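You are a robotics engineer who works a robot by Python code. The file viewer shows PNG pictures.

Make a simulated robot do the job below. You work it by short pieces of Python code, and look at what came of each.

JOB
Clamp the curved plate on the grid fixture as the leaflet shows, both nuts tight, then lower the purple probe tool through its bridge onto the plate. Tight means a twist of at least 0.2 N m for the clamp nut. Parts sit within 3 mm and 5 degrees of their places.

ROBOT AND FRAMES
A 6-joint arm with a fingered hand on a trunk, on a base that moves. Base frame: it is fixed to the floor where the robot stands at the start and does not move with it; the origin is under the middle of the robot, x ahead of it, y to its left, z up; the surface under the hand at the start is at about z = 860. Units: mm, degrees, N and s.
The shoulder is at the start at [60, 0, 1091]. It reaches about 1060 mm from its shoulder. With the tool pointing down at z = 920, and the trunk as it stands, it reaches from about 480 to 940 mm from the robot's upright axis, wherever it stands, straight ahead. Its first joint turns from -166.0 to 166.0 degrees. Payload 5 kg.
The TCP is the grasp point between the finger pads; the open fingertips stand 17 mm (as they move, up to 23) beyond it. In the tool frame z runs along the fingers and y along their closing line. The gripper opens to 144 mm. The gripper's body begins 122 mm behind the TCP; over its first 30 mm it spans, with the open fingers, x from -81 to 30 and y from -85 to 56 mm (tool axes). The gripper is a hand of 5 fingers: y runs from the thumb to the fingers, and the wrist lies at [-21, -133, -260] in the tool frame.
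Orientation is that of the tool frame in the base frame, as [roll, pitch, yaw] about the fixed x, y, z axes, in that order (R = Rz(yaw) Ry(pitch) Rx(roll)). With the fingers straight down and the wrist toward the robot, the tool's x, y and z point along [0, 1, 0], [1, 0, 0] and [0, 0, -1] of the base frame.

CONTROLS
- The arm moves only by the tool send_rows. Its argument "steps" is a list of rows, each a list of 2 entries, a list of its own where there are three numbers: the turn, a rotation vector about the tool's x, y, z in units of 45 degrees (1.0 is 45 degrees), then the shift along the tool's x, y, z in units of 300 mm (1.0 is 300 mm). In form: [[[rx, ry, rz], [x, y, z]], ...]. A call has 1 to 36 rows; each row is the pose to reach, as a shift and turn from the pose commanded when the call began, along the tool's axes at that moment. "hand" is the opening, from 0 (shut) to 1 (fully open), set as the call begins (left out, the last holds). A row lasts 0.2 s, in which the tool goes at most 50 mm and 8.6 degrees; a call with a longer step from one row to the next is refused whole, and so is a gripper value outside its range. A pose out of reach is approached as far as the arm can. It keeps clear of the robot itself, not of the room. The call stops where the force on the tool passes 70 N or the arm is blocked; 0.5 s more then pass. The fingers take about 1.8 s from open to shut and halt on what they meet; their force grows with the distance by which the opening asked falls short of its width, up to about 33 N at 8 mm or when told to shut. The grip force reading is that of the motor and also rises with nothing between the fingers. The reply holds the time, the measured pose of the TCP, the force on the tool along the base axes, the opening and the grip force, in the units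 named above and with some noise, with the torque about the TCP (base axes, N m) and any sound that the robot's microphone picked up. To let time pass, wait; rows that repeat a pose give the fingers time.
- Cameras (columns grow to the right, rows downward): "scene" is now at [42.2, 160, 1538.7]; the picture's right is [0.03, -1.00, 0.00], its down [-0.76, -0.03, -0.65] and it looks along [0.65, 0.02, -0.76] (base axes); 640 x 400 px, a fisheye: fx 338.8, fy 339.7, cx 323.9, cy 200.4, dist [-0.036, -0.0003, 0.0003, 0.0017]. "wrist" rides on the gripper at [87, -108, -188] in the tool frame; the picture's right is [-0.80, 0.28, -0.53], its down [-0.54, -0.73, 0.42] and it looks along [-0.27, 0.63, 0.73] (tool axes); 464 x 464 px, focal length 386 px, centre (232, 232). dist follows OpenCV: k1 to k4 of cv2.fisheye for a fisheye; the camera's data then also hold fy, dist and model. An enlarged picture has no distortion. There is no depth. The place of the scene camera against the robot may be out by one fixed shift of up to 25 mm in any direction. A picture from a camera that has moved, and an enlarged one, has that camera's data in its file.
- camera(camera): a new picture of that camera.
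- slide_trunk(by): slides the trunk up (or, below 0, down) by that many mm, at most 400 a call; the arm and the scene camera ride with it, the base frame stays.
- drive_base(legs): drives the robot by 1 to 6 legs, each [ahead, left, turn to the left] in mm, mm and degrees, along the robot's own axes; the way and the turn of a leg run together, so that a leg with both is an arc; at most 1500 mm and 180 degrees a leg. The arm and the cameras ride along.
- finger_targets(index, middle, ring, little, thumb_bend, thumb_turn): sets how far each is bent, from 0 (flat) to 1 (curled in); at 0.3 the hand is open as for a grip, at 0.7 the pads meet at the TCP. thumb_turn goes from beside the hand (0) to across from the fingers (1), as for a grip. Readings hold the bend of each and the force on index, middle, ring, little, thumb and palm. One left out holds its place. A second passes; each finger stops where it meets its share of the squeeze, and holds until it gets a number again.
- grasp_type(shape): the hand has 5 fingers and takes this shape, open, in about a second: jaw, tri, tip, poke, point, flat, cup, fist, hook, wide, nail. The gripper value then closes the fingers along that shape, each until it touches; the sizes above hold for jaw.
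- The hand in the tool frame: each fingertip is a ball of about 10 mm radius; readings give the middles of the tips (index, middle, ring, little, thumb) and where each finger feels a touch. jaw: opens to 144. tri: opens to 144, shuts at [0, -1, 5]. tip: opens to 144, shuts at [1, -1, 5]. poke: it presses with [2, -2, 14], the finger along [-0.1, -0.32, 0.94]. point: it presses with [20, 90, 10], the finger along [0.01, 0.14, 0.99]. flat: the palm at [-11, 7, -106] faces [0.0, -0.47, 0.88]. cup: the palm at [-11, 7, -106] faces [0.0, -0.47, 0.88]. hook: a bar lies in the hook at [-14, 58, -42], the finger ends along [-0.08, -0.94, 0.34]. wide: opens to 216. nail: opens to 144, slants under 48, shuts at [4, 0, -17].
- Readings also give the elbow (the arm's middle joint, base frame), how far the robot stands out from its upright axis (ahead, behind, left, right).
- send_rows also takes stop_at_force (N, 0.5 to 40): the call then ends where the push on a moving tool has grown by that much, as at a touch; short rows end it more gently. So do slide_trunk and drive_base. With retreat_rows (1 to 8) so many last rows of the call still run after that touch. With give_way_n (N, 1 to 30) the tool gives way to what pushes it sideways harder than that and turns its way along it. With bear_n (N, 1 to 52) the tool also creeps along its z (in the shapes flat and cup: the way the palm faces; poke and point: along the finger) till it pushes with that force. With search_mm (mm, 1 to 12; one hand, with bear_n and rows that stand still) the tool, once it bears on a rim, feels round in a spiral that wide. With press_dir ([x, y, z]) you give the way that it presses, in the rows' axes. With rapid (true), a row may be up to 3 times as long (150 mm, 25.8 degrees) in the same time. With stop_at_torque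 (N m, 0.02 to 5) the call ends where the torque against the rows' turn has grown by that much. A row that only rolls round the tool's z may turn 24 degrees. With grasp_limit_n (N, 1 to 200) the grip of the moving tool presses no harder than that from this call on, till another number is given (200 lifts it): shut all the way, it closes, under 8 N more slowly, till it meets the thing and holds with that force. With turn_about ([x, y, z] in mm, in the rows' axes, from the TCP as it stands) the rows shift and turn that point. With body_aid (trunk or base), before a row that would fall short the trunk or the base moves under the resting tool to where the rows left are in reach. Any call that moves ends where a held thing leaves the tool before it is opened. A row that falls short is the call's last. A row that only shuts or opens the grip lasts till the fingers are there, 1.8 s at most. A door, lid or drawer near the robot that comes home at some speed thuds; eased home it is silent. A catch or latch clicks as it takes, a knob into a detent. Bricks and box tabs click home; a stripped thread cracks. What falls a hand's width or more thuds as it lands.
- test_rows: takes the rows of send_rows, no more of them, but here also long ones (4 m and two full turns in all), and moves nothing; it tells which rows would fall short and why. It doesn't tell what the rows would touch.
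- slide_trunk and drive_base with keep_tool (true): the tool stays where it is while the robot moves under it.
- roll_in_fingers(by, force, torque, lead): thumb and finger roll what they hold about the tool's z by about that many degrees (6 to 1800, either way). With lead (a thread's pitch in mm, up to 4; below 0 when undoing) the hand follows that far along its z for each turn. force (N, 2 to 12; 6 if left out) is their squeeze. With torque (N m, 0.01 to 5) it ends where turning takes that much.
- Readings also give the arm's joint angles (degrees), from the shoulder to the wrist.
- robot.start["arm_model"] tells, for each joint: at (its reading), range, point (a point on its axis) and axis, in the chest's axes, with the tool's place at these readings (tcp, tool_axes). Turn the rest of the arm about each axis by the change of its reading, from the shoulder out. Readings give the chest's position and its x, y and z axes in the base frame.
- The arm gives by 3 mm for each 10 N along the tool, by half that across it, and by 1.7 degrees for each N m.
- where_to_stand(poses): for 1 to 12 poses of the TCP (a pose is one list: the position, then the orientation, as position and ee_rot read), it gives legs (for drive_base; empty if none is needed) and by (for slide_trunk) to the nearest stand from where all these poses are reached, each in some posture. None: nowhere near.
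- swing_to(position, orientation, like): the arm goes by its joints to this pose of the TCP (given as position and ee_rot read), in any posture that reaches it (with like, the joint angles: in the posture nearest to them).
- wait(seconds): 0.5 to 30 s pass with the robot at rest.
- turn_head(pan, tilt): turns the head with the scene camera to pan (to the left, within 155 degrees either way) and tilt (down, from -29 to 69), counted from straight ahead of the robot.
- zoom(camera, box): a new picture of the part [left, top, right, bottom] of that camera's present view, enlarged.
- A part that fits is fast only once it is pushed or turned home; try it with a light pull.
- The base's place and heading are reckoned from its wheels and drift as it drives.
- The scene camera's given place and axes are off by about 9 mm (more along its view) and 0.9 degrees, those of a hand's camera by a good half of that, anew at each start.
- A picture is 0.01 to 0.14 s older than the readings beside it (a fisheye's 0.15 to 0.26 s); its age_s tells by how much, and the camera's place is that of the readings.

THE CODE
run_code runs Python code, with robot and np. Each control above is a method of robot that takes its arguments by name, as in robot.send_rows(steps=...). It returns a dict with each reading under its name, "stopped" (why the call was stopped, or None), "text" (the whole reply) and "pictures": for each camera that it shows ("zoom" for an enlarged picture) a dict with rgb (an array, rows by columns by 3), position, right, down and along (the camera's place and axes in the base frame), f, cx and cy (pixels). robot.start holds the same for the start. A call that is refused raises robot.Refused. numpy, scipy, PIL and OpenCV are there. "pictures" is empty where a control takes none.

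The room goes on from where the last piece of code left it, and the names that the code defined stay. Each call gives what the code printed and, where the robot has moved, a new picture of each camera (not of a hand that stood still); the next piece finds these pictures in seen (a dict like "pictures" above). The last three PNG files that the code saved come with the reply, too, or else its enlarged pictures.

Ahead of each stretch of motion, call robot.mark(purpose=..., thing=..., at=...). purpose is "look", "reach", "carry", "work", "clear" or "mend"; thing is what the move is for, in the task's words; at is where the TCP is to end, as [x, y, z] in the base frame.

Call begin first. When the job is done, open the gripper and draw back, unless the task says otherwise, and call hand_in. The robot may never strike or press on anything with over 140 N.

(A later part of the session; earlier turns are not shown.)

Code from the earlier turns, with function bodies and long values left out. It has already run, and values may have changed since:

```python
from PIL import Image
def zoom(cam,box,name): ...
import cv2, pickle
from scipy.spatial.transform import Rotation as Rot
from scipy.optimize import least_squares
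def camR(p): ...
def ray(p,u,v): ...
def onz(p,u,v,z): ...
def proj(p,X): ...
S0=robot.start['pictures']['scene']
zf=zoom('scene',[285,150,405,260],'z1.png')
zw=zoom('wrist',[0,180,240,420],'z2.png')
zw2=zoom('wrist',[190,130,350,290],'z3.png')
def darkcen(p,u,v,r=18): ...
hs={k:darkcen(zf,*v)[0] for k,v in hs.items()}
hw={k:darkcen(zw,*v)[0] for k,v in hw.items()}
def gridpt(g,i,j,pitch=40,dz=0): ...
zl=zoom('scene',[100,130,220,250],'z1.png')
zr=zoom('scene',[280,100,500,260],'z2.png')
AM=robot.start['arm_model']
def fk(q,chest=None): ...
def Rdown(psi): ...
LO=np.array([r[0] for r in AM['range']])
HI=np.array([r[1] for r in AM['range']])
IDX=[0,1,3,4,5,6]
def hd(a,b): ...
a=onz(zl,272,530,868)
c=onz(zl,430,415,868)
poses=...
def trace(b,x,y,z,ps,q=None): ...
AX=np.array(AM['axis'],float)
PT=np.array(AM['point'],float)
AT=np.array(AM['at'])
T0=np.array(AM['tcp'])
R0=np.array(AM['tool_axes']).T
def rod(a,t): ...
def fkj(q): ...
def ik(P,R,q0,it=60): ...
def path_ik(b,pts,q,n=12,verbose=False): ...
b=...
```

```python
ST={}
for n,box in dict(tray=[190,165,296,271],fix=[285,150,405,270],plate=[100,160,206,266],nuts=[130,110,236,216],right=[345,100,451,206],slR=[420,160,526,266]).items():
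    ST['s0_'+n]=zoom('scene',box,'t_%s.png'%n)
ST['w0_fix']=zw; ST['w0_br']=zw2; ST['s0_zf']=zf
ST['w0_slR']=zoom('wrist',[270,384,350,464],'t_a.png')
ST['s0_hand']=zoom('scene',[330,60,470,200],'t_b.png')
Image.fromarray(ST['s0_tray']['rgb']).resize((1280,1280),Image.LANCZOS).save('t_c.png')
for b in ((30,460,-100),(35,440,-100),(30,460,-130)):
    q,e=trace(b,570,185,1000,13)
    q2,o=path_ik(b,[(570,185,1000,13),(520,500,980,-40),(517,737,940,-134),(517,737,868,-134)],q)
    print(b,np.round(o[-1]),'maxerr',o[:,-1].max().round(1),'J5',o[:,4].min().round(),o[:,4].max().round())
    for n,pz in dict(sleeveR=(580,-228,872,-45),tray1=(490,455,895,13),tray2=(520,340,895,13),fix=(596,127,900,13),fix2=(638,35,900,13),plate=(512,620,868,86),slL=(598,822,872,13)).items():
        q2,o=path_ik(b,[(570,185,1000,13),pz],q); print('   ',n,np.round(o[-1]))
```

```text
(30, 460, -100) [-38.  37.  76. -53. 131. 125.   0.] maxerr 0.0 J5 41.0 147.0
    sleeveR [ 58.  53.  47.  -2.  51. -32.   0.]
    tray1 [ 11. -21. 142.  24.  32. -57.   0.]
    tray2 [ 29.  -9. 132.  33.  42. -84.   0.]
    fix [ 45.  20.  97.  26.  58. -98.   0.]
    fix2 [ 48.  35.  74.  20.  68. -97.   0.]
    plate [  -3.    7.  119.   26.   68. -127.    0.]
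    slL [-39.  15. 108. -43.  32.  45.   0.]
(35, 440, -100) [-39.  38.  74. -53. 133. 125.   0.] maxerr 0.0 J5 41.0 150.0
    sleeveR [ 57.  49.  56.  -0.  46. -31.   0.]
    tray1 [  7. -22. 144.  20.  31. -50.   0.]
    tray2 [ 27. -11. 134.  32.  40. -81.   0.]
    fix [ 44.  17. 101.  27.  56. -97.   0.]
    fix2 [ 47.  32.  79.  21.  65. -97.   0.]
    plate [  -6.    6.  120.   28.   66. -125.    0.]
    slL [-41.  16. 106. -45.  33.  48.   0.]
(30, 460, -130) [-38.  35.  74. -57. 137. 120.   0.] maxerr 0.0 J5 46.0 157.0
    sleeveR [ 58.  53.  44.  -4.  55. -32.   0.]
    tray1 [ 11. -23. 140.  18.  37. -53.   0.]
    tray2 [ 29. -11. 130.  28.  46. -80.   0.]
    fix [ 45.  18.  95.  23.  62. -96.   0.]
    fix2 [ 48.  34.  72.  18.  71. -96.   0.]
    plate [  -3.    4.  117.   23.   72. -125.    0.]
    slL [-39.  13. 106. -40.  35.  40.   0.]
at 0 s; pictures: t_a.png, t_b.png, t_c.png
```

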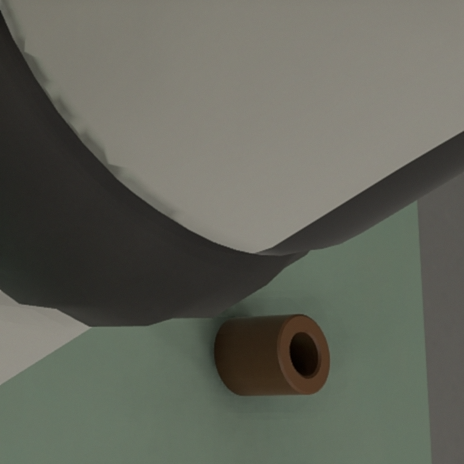

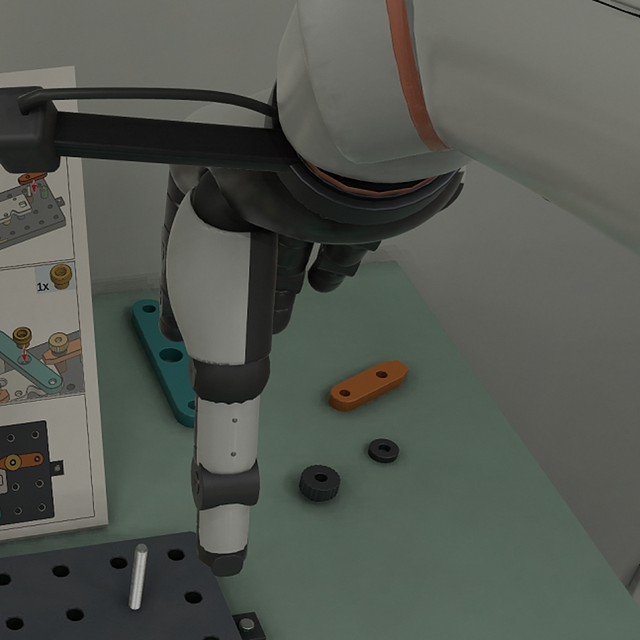

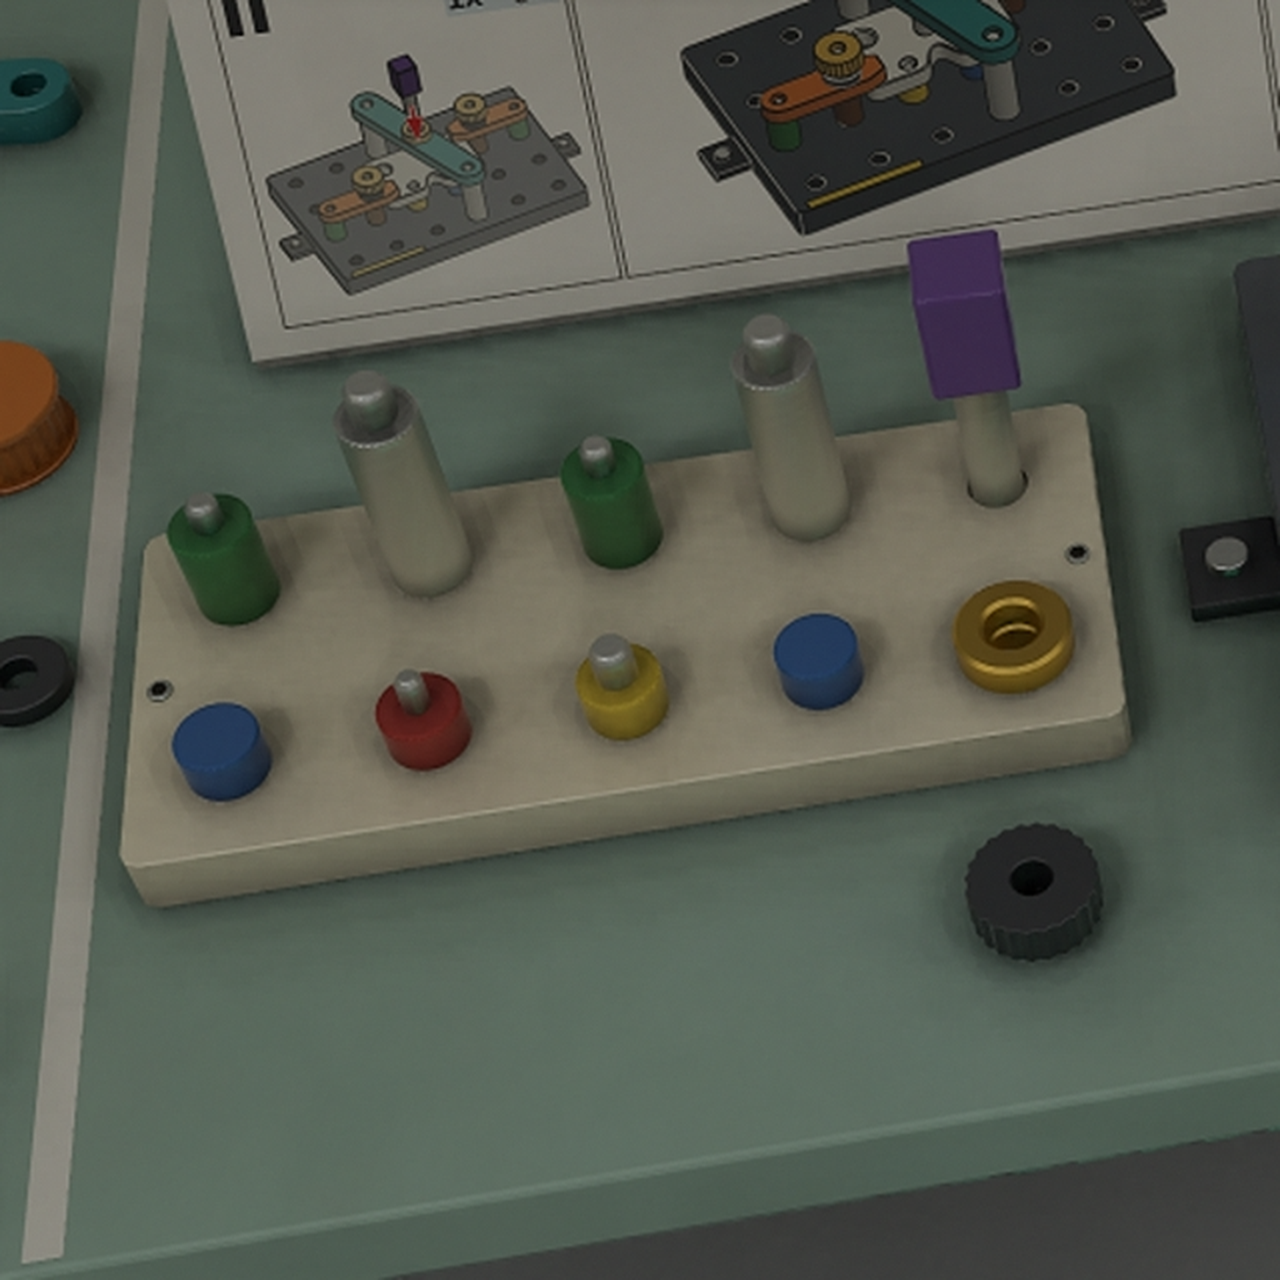

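```python
p=zoom('scene',[400,118,445,163],'t_a.png'); ST['s0_clR']=p
p=zoom('scene',[103,198,148,243],'t_b.png'); ST['s0_clL']=p
poses['clampL']=(517,737,868,46); poses['clampR']=(883,-123,868,33); poses['sleeveR']=(580,-228,872,-20)
for b in ((100,150,-120),(100,170,-120),(110,130,-150)):
    print(b)
    for n,(x,y,z,ps) in poses.items():
        if n.startswith('bridge'): continue
        q,e=trace(b,x,y,z,ps)
        print('  ',n,np.round(q[IDX]),round(e,1))
```

```text
(100, 150, -120)
   tray1 [-51. -14. 134. -50.  42.  54.] 0.0
   tray2 [-31. -24. 142. -31.  33.  26.] 0.0
   fix1 [ -5. -22. 139.   3.  30. -24.] 0.0
   fix2 [ 25.  -4. 124.  28.  42. -76.] 0.0
   fixhi [ 10. -26. 128.   6.  52. -46.] 0.0
   plate [-43.  14. 107.  30.  44. -84.] 0.0
   sleeveL [-63.  48.  55. -52.  67.  46.] 0.0
   sleeveR [ 51.   8. 114.  28.  35. -68.] 0.0
   clampL [-60.  22.  95. -26.  32.  19.] 0.0
   clampR [ 30.  54.  44.  13.  80. -96.] 0.0
   washL [-53.   2. 122. -54.  40.  62.] 0.0
   washR [ 29.  29.  85.  19.  42. -60.] 0.0
   nut1 [-35.  60.  34.   1.  63. -48.] 0.0
   nut2 [-30.  44.  61.   5.  48. -42.] 0.0
(100, 170, -120)
   tray1 [-49. -17. 136. -48.  41.  51.] 0.0
   tray2 [-27. -26. 143. -26.  32.  19.] 0.0
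   fix1 [ -1. -22. 140.   8.  31. -32.] 0.0
   fix2 [ 28.  -3. 122.  28.  44. -79.] 0.0
   fixhi [ 14. -25. 127.   8.  54. -52.] 0.0
   plate [-41.  12. 109.  31.  45. -86.] 0.0
   sleeveL [-62.  44.  61. -52.  63.  48.] 0.0
   sleeveR [ 52.  10. 112.  28.  37. -69.] 0.0
   clampL [-58.  20.  99. -25.  30.  18.] 0.0
   clampR [ 32.  57.  38.  11.  84. -97.] 0.0
   washL [-51.  -1. 125. -53.  38.  61.] 0.0
   washR [ 31.  31.  83.  19.  44. -62.] 0.0
   nut1 [-34.  55.  41.   4.  59. -50.] 0.0
   nut2 [-29.  42.  65.   7.  47. -44.] 0.0
(110, 130, -150)
   tray1 [-55. -15. 130. -50.  49.  52.] 0.0
   tray2 [-35. -26. 138. -34.  40.  28.] 0.0
   fix1 [ -9. -25. 137.  -5.  36. -16.] 0.0
   fix2 [ 23.  -9. 124.  22.  45. -70.] 0.0
   fixhi [  6. -29. 126.   0.  57. -41.] 0.0
   plate [-45.  13. 104.  26.  47. -77.] 0.0
   sleeveL [-65.  51.  46. -53.  74.  41.] 0.0
   sleeveR [ 50.   2. 116.  24.  38. -64.] 0.0
   clampL [-61.  23.  90. -27.  37.  18.] 0.0
   clampR [ 29.  49.  50.  13.  79. -94.] 0.0
   washL [-56.   1. 118. -52.  45.  58.] 0.0
   washR [ 28.  25.  87.  16.  44. -57.] 0.0
   nut1 [-37.  63.  23.  -4.  70. -46.] 0.0
   nut2 [-32.  44.  58.   2.  51. -39.] 0.0
at 0 s; pictures: t_a.png, t_b.png
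```

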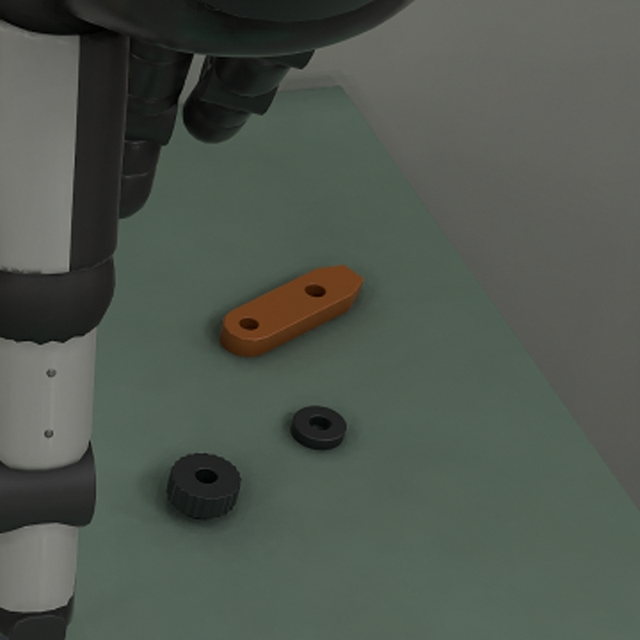

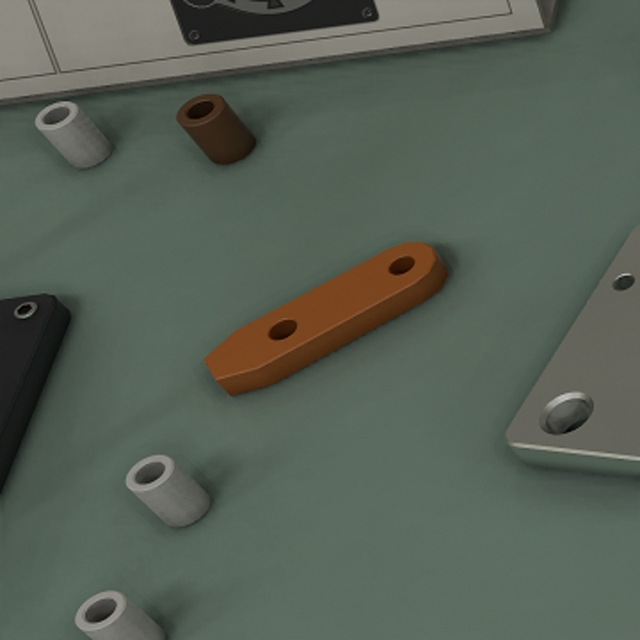

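```python
for uv in ((300,399),(200,399),(100,399),(40,399),(120,360),(412,327),(312,365)):
    print(uv,onz(S0,*uv,0))
p=zoom('scene',[0,230,330,400],'t_a.png')
```

```text
(300, 399) [207.57 269.27   0.  ]
(200, 399) [147.38 725.67   0.  ]
(100, 399) [   1.45 1284.59   -0.  ]
(40, 399) [-158.14 1738.87   -0.  ]
(120, 360) [ 248.11 1204.48    0.  ]
(412, 327) [ 563.44 -247.14    0.  ]
(312, 365) [373.92 224.03   0.  ]
at 0 s; pictures: t_a.png
```

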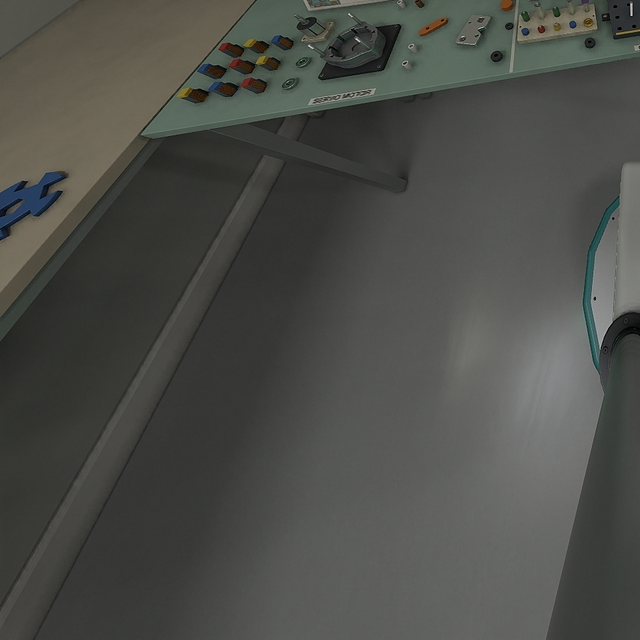

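```python
LAST=dict(robot.start); LOG=[]
def upd(r,show=True):
    global LAST
    if 'position' in r: LAST=r
    LOG.append({k:v for k,v in r.items() if k!='pictures'})
    if show: brief(r)
    return r
def brief(r):
    print('t',r.get('time_s'),'pos',r.get('position'),'rot',r.get('ee_rot'),'F',r.get('contact_force'),'T',r.get('ft_torque'),'w',r.get('gripper_width'),'gf',r.get('gripper_force'),'ff',r.get('finger forces'),'STOP' if r.get('stopped') else '',r.get('stopped') or '')
    known=('time_s','position','ee_rot','contact_force','ft_torque','gripper_width','gripper_force','shape','bend','finger forces','fingertips','joint angles','elbow','trunk travel','robot x','stands out','chest','head pan')
    for l in r['text'].split('\n'):
        if not l.startswith(known): print('   |',l)
def pose(r=None):
    r=r or LAST
    return np.array(r['position'],float),Rot.from_euler('xyz',r['ee_rot'],degrees=True).as_matrix()
robot.mark(purpose='reach',thing='red locating pin',at=[629,236,1014])
r=upd(robot.grasp_type(shape='tip')); print(r['fingertips'],r['bend'])
r=upd(robot.drive_base(legs=[[97,173,0]]))
r=upd(robot.slide_trunk(by=-100,keep_tool=True))
print(r['text'])
```

```text
t 0.9 pos [534.1, 66.4, 1114.5] rot [-180.0, 0.0, 89.8] F [0.2, -0.2, 0.0] T [-0.02, -0.02, -0.02] w 140.0 gf 0.1 ff [0.0, 0.1, 0.0, 0.0, 0.1, 0.1]  
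[[0.7, 76.0, 5.1], [-12.7, -5.4, -60.7], [-37.1, -11.6, -75.5], [-52.0, -12.6, -80.7], [-0.1, -83.4, 3.2]] [0.32, 0.9, 0.94, 0.93, 0.31, 0.97]
t 2.5 pos [631.7, 233.7, 1116.3] rot [-180.0, 0.0, 89.8] F [-0.6, -0.8, -0.5] T [0.1, 0.0, -0.03] w 140.0 gf 0.0 ff [0.0, 0.0, 0.1, 0.0, 0.1, 0.1]  
t 4.7 pos [630.9, 235.3, 1115.4] rot [-180.0, 0.0, 89.8] F [-0.6, 0.3, 0.0] T [0.0, 0.0, 0.0] w 140.0 gf 0.0 ff [0.0, 0.0, 0.0, 0.0, 0.0, 0.0]  
time_s: 4.7
position: [630.9, 235.3, 1115.4]
ee_rot: [-180.0, 0.0, 89.8]
contact_force: [-0.6, 0.3, 0.0]
ft_torque: [0.0, 0.0, 0.0]
gripper_width: 140.0
gripper_force: 0.0
shape: tip
bend: [0.32, 0.93, 0.95, 0.96, 0.32, 0.97]
finger forces: [0.0, 0.0, 0.0, 0.0, 0.0, 0.0]
fingertips: [[0.7, 76.0, 5.1], [-13.2, -4.3, -65.6], [-35.8, -10.1, -78.5], [-52.0, -12.0, -88.2], [-0.1, -83.4, 3.2]]
joint angles: [-7.2, -17.3, 0.0, 108.0, -22.1, 61.6, -7.5]
elbow: [88.7, 162.7, 1341.8]
trunk travel left (down, up): [-400.0, 190.0]
robot x, y, heading: [97.1, 171.0, -0.1]
stands out: [623.0, 319.0, 319.0, 319.0]
chest position: [97.2, 171.8, 992.8]
chest axes: [[1.0, -0.0014, -0.0004], [0.0014, 1.0, -0.0005], [0.0004, 0.0005, 1.0]]
head pan, tilt: [1.9, 49.7]
at 5 s; pictures: scene, wrist
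```

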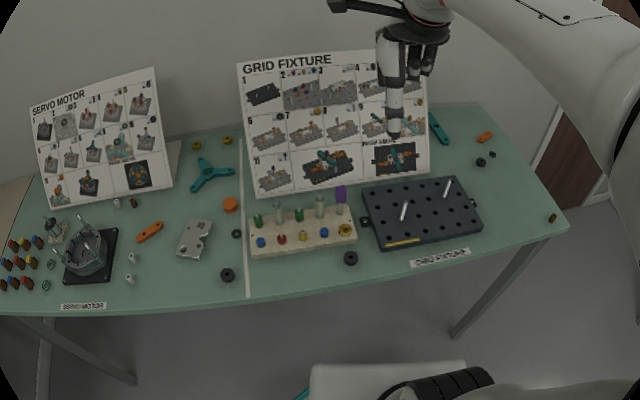

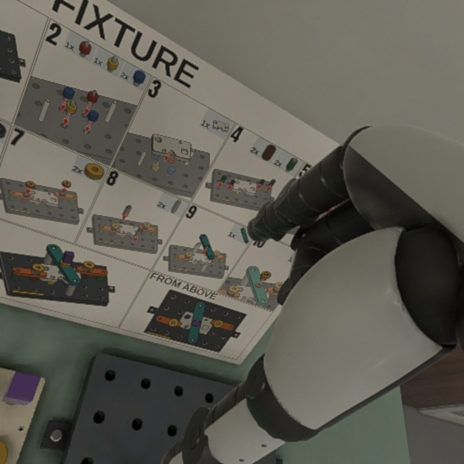

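```python
S1=seen['scene']; W1=seen['wrist']; R1=dict(LAST)
def big(p,name,s=2): 
    im=Image.fromarray(p['rgb']); im.resize((im.width*s,im.height*s),Image.LANCZOS).save(name)
p=zoom('wrist',[15,25,150,160],'t_a.png'); big(p,'t_a.png')
p=zoom('wrist',[110,85,290,215],'t_b.png'); big(p,'t_b.png')
p=zoom('wrist',[135,260,255,380],'t_c.png'); big(p,'t_c.png'); ST['w1_above']=p
```

```text
at 5 s; pictures: t_a.png, t_b.png, t_c.png
```

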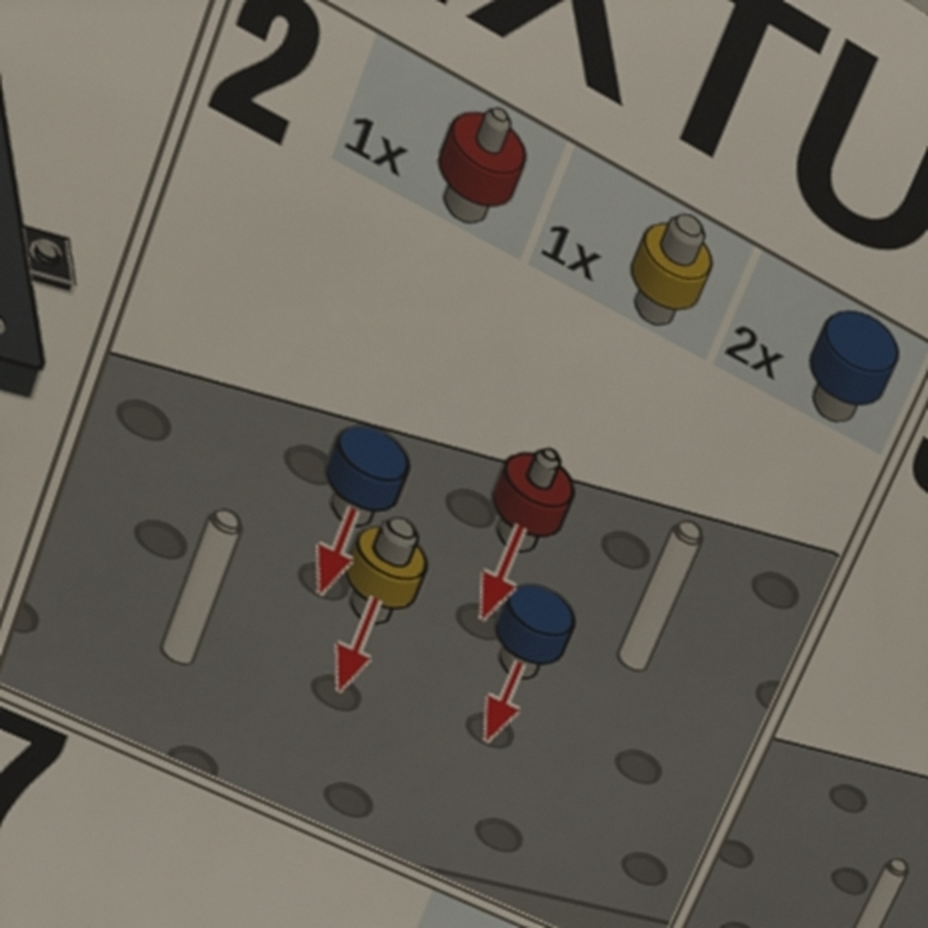

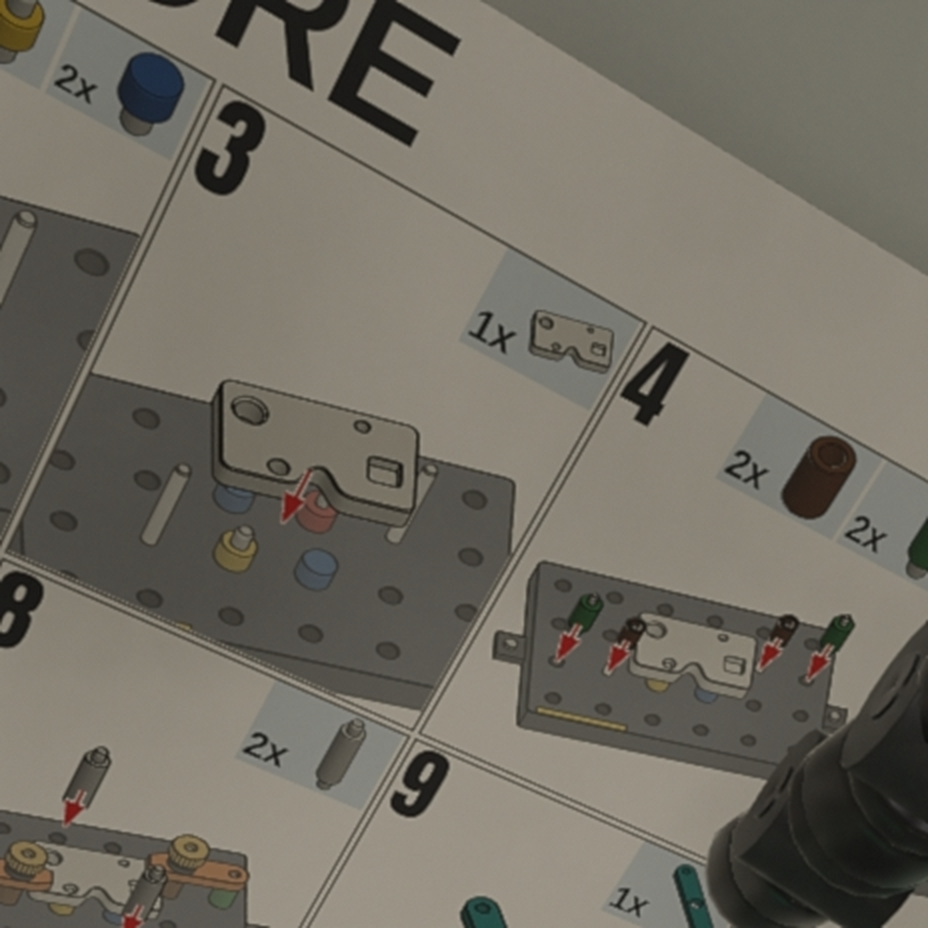

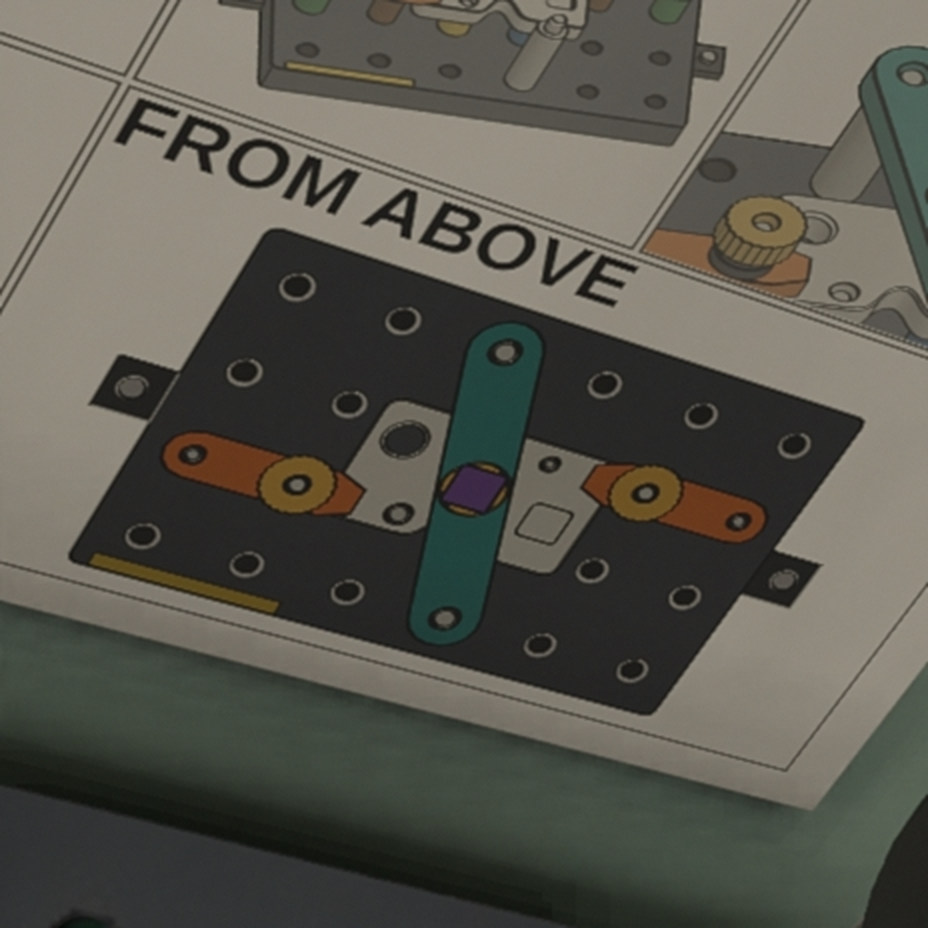

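```python
src={(0,3):(297,287),(1,3):(403,320),(3,3):(604,385),(4,3):(701,415),(5,3):(794,445),(0,2):(244,372),(1,2):(349,404),(4,1):(592,570),(5,1):(684,597),(0,0):(142,536),(1,0):(246,564),(2,0):(347,592),(4,0):(540,644),(5,0):(632,670)}
H,_=cv2.findHomography(np.array(list(src.values()),float),np.array([[500+(i-2.5)*160,350-(j-1.5)*160] for i,j in src]))
im=cv2.warpPerspective(np.array(Image.open('t_c.png')),H,(1000,700))
for k in range(-120,121,10):
    cv2.line(im,(500+4*k,345 if k%50 else 335),(500+4*k,355 if k%50 else 365),(255,255,0),1); cv2.line(im,(495,350+4*k),(505,350+4*k),(255,255,0),1)
Image.fromarray(im).save('t_a.png')
ST['s1_fix']=zoom('scene',[355,150,490,285],'t_b.png')
ST['s1_tray']=zoom('scene',[245,170,362,287],'t_c.png'); big(ST['s1_tray'],'t_c.png')
ST['w1_fix']=robot.zoom(camera='wrist',box=[0,294,170,464])['pictures']['zoom']
print(robot.camera(camera='wrist').keys())
```

```text
dict_keys(['stopped', 'text', 'taken', 'pictures'])
at 5 s; pictures: t_a.png, t_b.png, t_c.png
```

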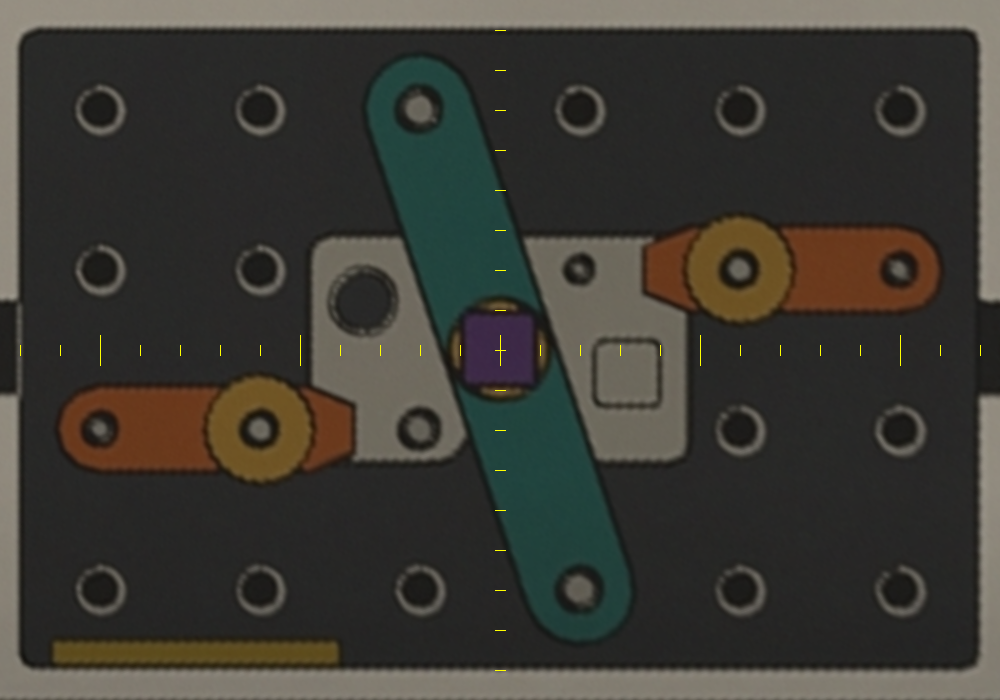

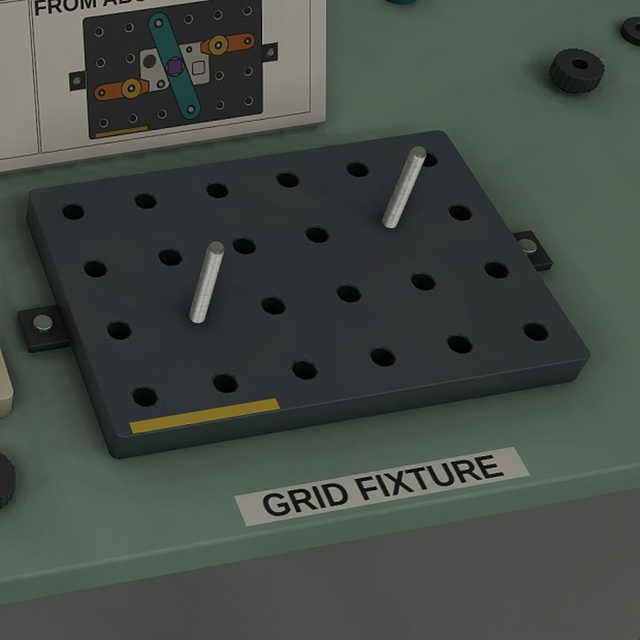

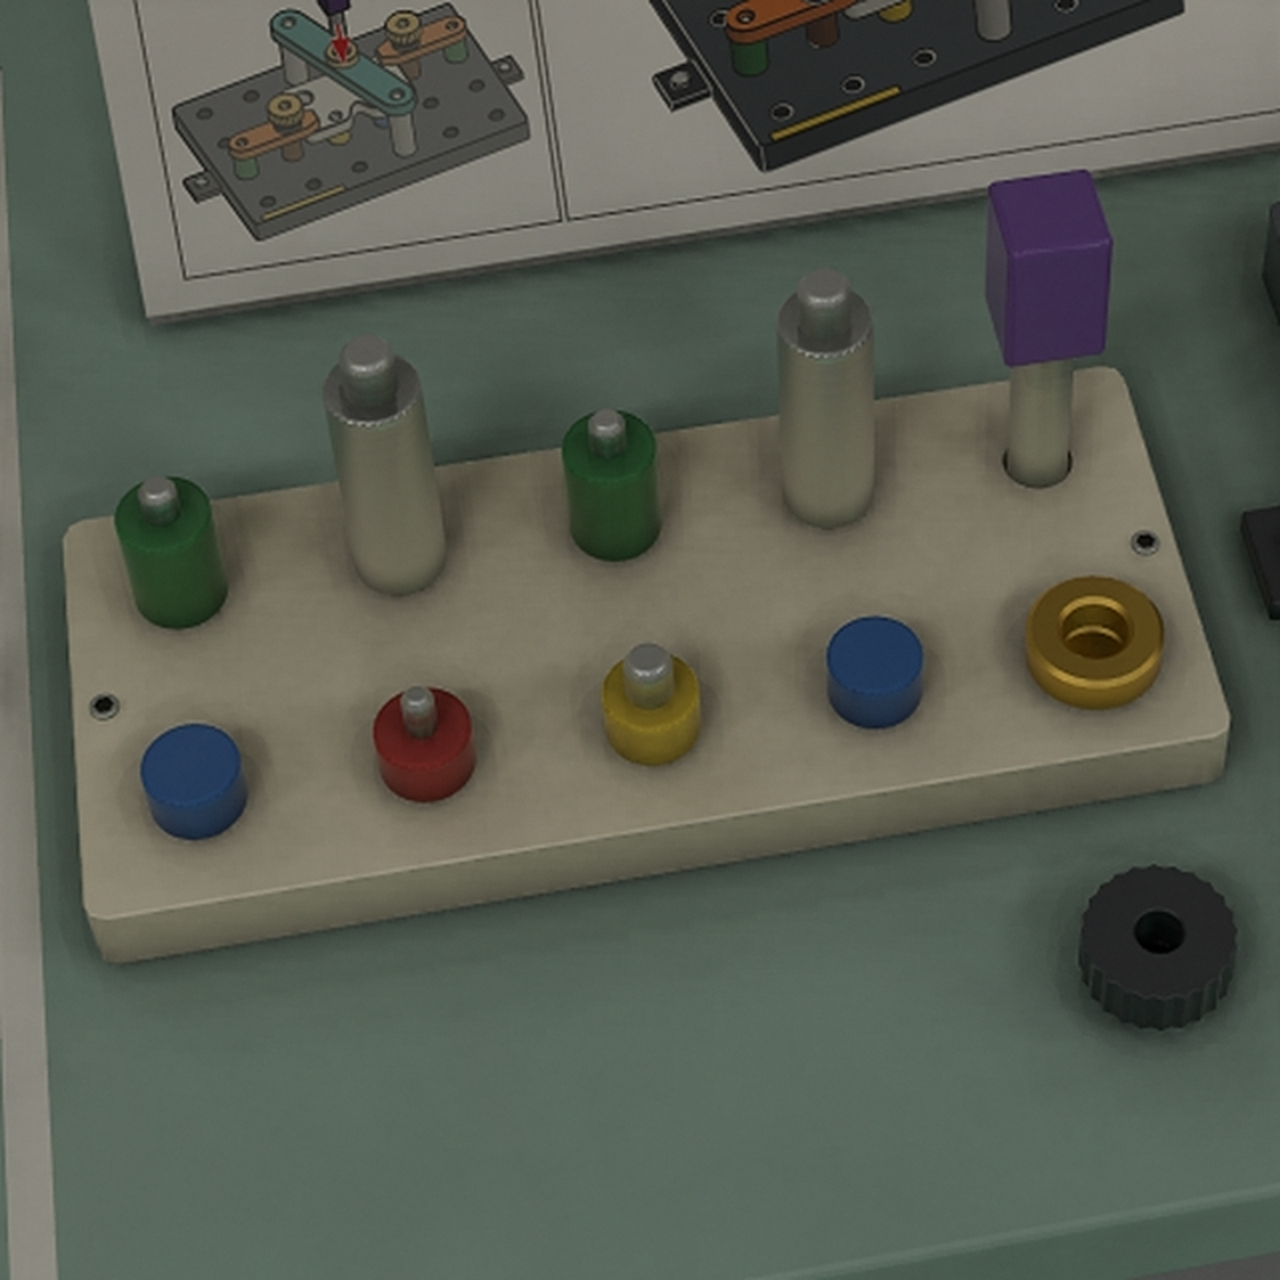

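```python
def gridobs(p,g,r=None,cam=None,skip=((1,1),(4,2)),tol=12,pitch=40):
    out={}; H,W=p['rgb'].shape[:2]
    for i in range(6):
        for j in range(4):
            if (i,j) in skip: continue
            X=gridpt(g,i,j,pitch); uv=proj(cam or p,X)[0]; d=np.linalg.norm(X-p['position']); rp=p['f']*4.6/d
            rr=int(rp*2.0)+4
            if not(rr<uv[0]<W-rr and rr<uv[1]<H-rr): continue
            try: c,ax=darkcen(p,*uv,rr)
            except Exception as e: continue
            if np.linalg.norm(c-uv)<rr*0.6 and 1.6*rp<max(ax)<2.7*rp and min(ax)>0.9*rp: out[(i,j)]=(c,max(ax)/2/rp*4.6)
    return out
p=ST['s1_fix']
h1={(0,3):(73,211),(1,3):(145,201),(2,3):(217,190),(3,3):(287,180),(4,3):(357,170),(0,2):(95,269),(1,2):(170,257),(2,2):(244,246),(3,2):(317,234),(5,2):(459,213),(0,1):(118,330),(2,1):(273,305),(3,1):(349,293),(4,1):(423,281),(5,1):(496,270),(0,0):(144,396),(1,0):(225,383),(2,0):(303,370),(3,0):(382,357),(4,0):(459,344),(5,0):(535,331)}
h1={k:darkcen(p,*v)[0] for k,v in h1.items()}
f=lambda g: np.concatenate([proj(p,gridpt(g,*k))[0]-v for k,v in h1.items()])
r=least_squares(f,[590,120,880,11]); print(r.x,np.sqrt(np.mean(r.fun**2)))
p=ST['w1_fix']; big(p,'t_a.png')
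for k in ((0,3),(1,3),(0,2)): print(k,proj(p,gridpt([596,127,875.4,12.7],*k)))
```

```text
[590.87 129.42 891.95  12.91] 0.4921919234358913
(0, 3) [[295.81 219.  ]]
(1, 3) [[392.77 241.16]]
(0, 2) [[265.24 332.61]]
at 5 s; pictures: t_a.png
```

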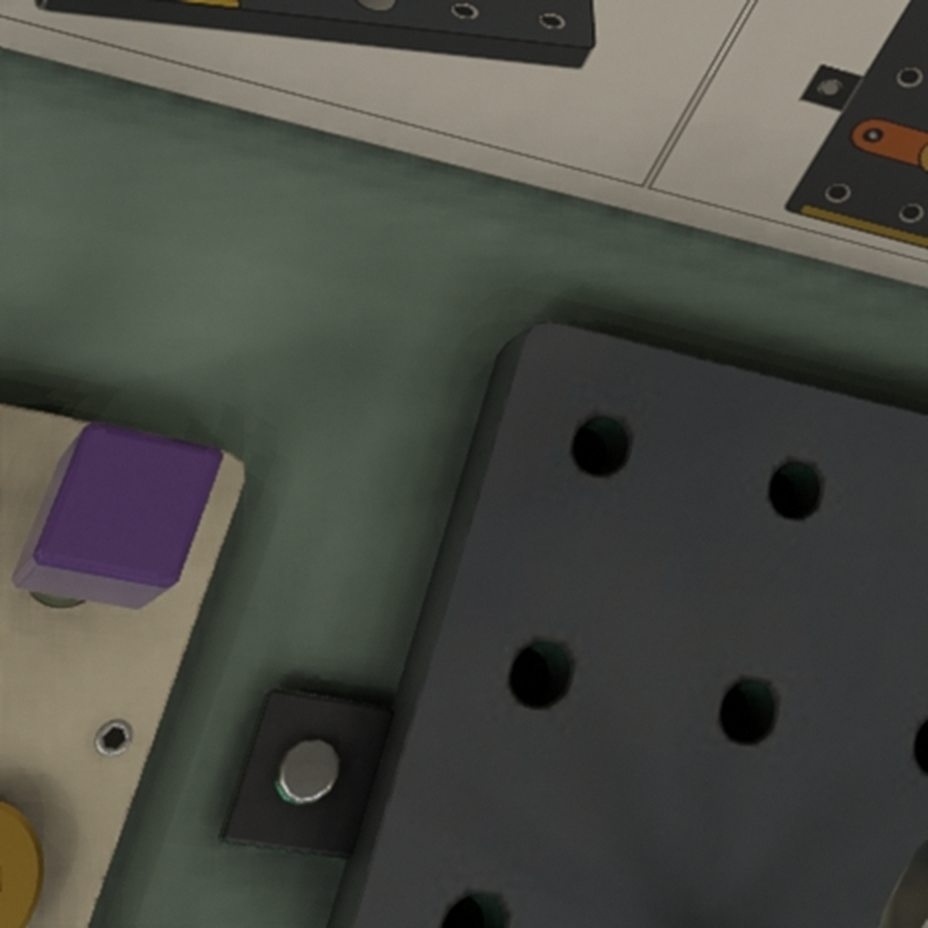

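```python
hw1={k:darkcen(ST['w1_fix'],*v,r=24)[0] for k,v in {(0,3):(301,223),(1,3):(398,245),(0,2):(271,337),(1,2):(374,355)}.items()}
VIEWS={}   # name -> dict(p, cam, stand, shot, obs{key:uv})
def addview(name,p,cam,stand,shot,obs,sig=0.7):
    VIEWS[name]=dict(p={k:v for k,v in p.items() if k!='rgb'},cam=cam,stand=stand,shot=shot,obs={k:np.array(v,float) for k,v in obs.items()},sig=sig)
addview('s0f',zf,'scene',0,'s0',hs); addview('w0f',zw,'wrist',0,'w0',hw,0.4); addview('s1f',ST['s1_fix'],'scene',1,'s1',h1)
h2=lambda d:{k:(np.array(v)+0.5)/2-0.5 for k,v in d.items()}
addview('w1f',ST['w1_fix'],'wrist',1,'w1',{**hw1,**h2(dict(scrR=(113,737),tabL=(309,769)))},0.5)
addview('s0t',ST['s0_tray'],'scene',0,'s0',h2(dict(scrL=(159,690),scrR=(1077,552),tabL=(1226,552),blue1=(218,739),blue2=(817,650),red=(408,682),yel=(610,648),g1=(201,506),g2=(595,449),p1=(366,389),p2=(765,332),bush=(1012,622),knut=(1031,877))))
addview('s1t',ST['s1_tray'],'scene',1,'s1',h2(dict(scrL=(104,706),scrR=(1145,542),blue1=(192,765),blue2=(875,656),red=(417,698),yel=(647,659),g1=(156,490),g2=(605,421),p1=(365,355),p2=(824,286),bush=(1095,624),knut=(1159,932))))
CAL=dict(wrist=np.zeros(6),scene=np.zeros(6)); GRID=np.array([594,128,880,12.8]); PITCH=40.; DRIFT={}; PTS={}; SHOT={}
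def corr(p,c,s=None,dr=None):
    R=camR(p); 
    U,_s,Vt=np.linalg.svd(R); R=U@Vt
    o=np.array(p['position'],float)+R@c[:3]; R=R@cv2.Rodrigues(np.radians(c[3:6]))[0]
    if s is not None: o=o+s[:3]; R=cv2.Rodrigues(np.radians(s[3:6]))[0]@R
    if dr is not None:
        Rz=rod([0,0,1],np.radians(dr[2])); o=Rz@(o-[100,170,0])+[100+dr[0],170+dr[1],dr[3]]; R=Rz@R
    q=dict(p); q.update(position=o,right=R[:,0],down=R[:,1],along=R[:,2]); return q
REF=1; PITCH_SIG=2.0; EXTRA=[]
def BA(verbose=True):
    global GRID,PITCH
    names=sorted({k for v in VIEWS.values() for k in v['obs'] if isinstance(k,str)})
    names=[n for n in names if len({v['shot'] for v in VIEWS.values() if n in v['obs']})>1]
    shots=sorted({v['shot'] for v in VIEWS.values()}); stands=sorted({v['stand'] for v in VIEWS.values()}-{REF})
    for n in names:
        if n not in PTS:
            v=[v for v in VIEWS.values() if n in v['obs']][-1]; PTS[n]=onz(v['p'],*v['obs'][n],885)
    x0=np.r_[CAL['wrist'],CAL['scene'],GRID,PITCH,np.concatenate([DRIFT.get(s,np.zeros(4)) for s in stands]),np.concatenate([SHOT.get(s,np.zeros(6)) for s in shots]),np.concatenate([PTS[n] for n in names])]
    def un(x):
        cal=dict(wrist=x[:6],scene=x[6:12]); g=x[12:16]; pt=x[16]; i=17
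        dr={s:x[i+4*k:i+4*k+4] for k,s in enumerate(stands)}; i+=4*len(stands)
        sh={s:x[i+6*k:i+6*k+6] for k,s in enumerate(shots)}; i+=6*len(shots)
        return cal,g,pt,dr,sh,{n:x[i+3*k:i+3*k+3] for k,n in enumerate(names)}
    def res(x,det=False):
        cal,g,pt,dr,sh,P=un(x); out=[]; D={}
        for nm,v in VIEWS.items():
            q=corr(v['p'],cal[v['cam']],sh[v['shot']],dr.get(v['stand']))
            ks=[k for k in v['obs'] if not isinstance(k,str) or k in P]
            if not ks: continue
            X=np.array([P[k] if isinstance(k,str) else gridpt(g,*k,pt) for k in ks])
            e=proj(q,X)-np.array([v['obs'][k] for k in ks]); out.append(e.ravel()/v['sig']); D[nm]=(ks,e)
        out+= [cal['wrist']/[3,3,4,.4,.4,.4],cal['scene']/[14,14,16,.7,.7,.7],[(pt-40)/PITCH_SIG]]
        out+= [d/[3,3,.3,.3] for d in dr.values()]+[s/[.25,.25,.25,.05,.05,.05] for s in sh.values()]
        for fn in EXTRA: out.append(np.atleast_1d(fn(cal,g,pt,P)))
        return D if det else np.concatenate(out)
    r=least_squares(res,x0,loss='soft_l1',f_scale=2.0,x_scale='jac'); cal,g,pt,dr,sh,P=un(r.x)
    sd=np.sqrt(np.diag(np.linalg.inv(r.jac.T@r.jac)))
    CAL.update(cal); GRID=g; PITCH=pt; DRIFT.update(dr); SHOT.update(sh); PTS.update(P)
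    if verbose:
        print('wrist',cal['wrist'],'+-',sd[:6]); print('scene',cal['scene'],'+-',sd[6:12]); print('grid',g,pt,'+-',sd[12:17]); print('drift',dr)
        for nm,(ks,e) in res(r.x,True).items(): print(nm,len(ks),'rms %.2f'%np.sqrt((e**2).mean()),[(k,np.round(x,1)) for k,x in zip(ks,e) if np.abs(x).max()>3*VIEWS[nm]['sig']],'shot',sh[VIEWS[nm]['shot']])
        for n in names: print(n,P[n],end='; ')
        print()
BA()
PITCH_SIG=0.01; BA()
```

```text
wrist [ 0.15 -0.41 -1.04  0.3   0.18  0.1 ] +- [2.94 2.95 3.96 0.23 0.21 0.26]
scene [ 5.58  9.54 16.73  0.63 -0.16  0.23] +- [4.03 3.92 5.16 0.11 0.23 0.26]
grid [597.   127.21 881.07  12.66] 39.71927614651856 +- [3.86 3.72 5.25 0.34 0.36]
drift {0: array([-0.16, -0.13, -0.05,  0.06])}
s0f 21 rms 0.11 [] shot [-0.01  0.05  0.01  0.03  0.01  0.01]
w0f 19 rms 0.05 [] shot [ 0.01 -0.06  0.03 -0.02 -0.01  0.  ]
s1f 21 rms 0.09 [] shot [ 0.01 -0.06 -0.01 -0.03 -0.01 -0.01]
w1f 6 rms 0.11 [] shot [-0.01  0.06 -0.03  0.02  0.   -0.  ]
s0t 13 rms 0.25 [] shot [-0.01  0.05  0.01  0.03  0.01  0.01]
s1t 12 rms 0.23 [] shot [ 0.01 -0.06 -0.01 -0.03 -0.01 -0.01]
blue1 [498.12 459.76 888.38]; blue2 [526.   338.02 887.43]; bush [535.31 297.42 886.4 ]; g1 [545.33 470.89 907.76]; g2 [563.74 389.54 907.9 ]; knut [474.77 286.43 878.32]; p1 [554.9  430.32 936.11]; p2 [571.47 348.48 938.42]; red [507.19 419.36 897.8 ]; scrL [516.7  480.26 879.57]; scrR [561.11 287.29 878.46]; tabL [568.61 255.41 870.69]; yel [517.15 378.85 897.65]; 
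wrist [ 0.16 -0.47 -0.93  0.3   0.18  0.1 ] +- [2.94 2.96 3.94 0.23 0.21 0.26]
scene [ 5.71 10.92 14.17  0.65 -0.18  0.24] +- [4.04 3.51 3.96 0.11 0.23 0.26]
grid [597.64 125.83 878.08  12.65] 39.999785368492496 +- [3.78 3.28 3.61 0.34 0.01]
drift {0: array([-0.84, -1.23, -0.05,  0.11])}
s0f 21 rms 0.12 [] shot [-0.01  0.05  0.04  0.03 -0.01  0.01]
w0f 19 rms 0.05 [] shot [ 0.01 -0.06  0.03 -0.02 -0.01  0.  ]
s1f 21 rms 0.10 [] shot [ 0.01 -0.05 -0.04 -0.03  0.   -0.01]
w1f 6 rms 0.10 [] shot [-0.01  0.06 -0.03  0.02  0.   -0.  ]
s0t 13 rms 0.27 [] shot [-0.01  0.05  0.04  0.03 -0.01  0.01]
s1t 12 rms 0.24 [] shot [ 0.01 -0.05 -0.04 -0.03  0.   -0.01]
blue1 [498.58 461.   884.75]; blue2 [526.39 338.17 884.18]; bush [535.69 297.25 883.24]; g1 [546.22 472.24 904.26]; g2 [564.54 390.12 904.69]; knut [474.67 286.18 875.14]; p1 [555.73 431.26 933.01]; p2 [572.21 348.7  935.57]; red [507.62 420.2  894.4 ]; scrL [517.38 481.71 875.79]; scrR [561.51 287.03 875.46]; tabL [569.06 254.93 867.63]; yel [517.56 379.33 894.38];
at 5 s; pictures: none, as the robot has not moved
```

```python
def cc(p,cam): return corr(p,CAL[cam])
def overlay(p,cam,items,name,s=2,crop=None):
    q=cc(p,cam); im=np.array(Image.fromarray(p['rgb']).resize((p['rgb'].shape[1]*s,p['rgb'].shape[0]*s),Image.LANCZOS))
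    for it in items:
        pts,col=it[0],it[1]; uv=(proj(q,pts)+0.5)*s-0.5
        if len(uv)==1:
            cv2.drawMarker(im,tuple(int(round(a)) for a in uv[0]),col,cv2.MARKER_CROSS,10,1)
            if len(it)>2: cv2.putText(im,str(it[2]),(int(uv[0][0])+5,int(uv[0][1])-5),0,0.45,col,1,cv2.LINE_AA)
        else: cv2.polylines(im,[np.round(uv*16).astype(np.int32)],False,col,1,cv2.LINE_AA,4)
    Image.fromarray(im).save(name)
def circ(c,r,R=np.eye(3),n=48):
    t=np.linspace(0,2*np.pi,n); return np.array(c)+(np.c_[r*np.cos(t),r*np.sin(t),0*t])@R.T
def ball(p,cam,c,r):
    o=cc(p,cam)['position']; d=(c-o)/np.linalg.norm(c-o); a=np.cross(d,[0,0,1.]); a/=np.linalg.norm(a)
    return circ(c,r,np.c_[a,np.cross(d,a),d])
def tips(r=None):
    r=r or LAST; P,R=pose(r); return P+np.array(r['fingertips'])@R.T
p=zoom('scene',[350,15,475,140],'t_a.png'); P,R=pose()
its=[(ball(p,'scene',t,10),(255,255,0)) for t in tips()]
for y in (20,40,60):
    for z in (-40,-60): its.append(([P+R@[-38,y,z]],(0,255,255),'%d,%d'%(y,z)))
overlay(p,'scene',its,'t_a.png')
p=zoom('wrist',[220,110,420,310],'t_b.png')
its=[(ball(p,'wrist',t,10),(255,255,0)) for t in tips()]
for y in (20,40,60):
    for z in (-40,-60): its.append(([P+R@[-15,y,z]],(0,255,255),'%d,%d'%(y,z)))
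p['rgb']=(255*(p['rgb']/255.)**0.6).astype(np.uint8)
overlay(p,'wrist',its,'t_b.png')
q=cc(ST['s1_fix'],'scene')
for (i,j),uv in (((1,1),(217,247)),((4,2),(418,152))):
    print([ (h,(proj(q,gridpt(GRID,i,j,40,h))[0]-uv).round(1)) for h in (46,48,50,52,54)])
```

```text
[(46, array([-2.9, 10.9])), (48, array([-2.1,  8.1])), (50, array([-1.3,  5.4])), (52, array([-0.5,  2.6])), (54, array([ 0.3, -0.2]))]
[(46, array([-2.7, 10.3])), (48, array([-1.6,  7.5])), (50, array([-0.4,  4.7])), (52, array([0.8, 1.9])), (54, array([ 2. , -0.9]))]
at 5 s; pictures: t_a.png, t_b.png
```

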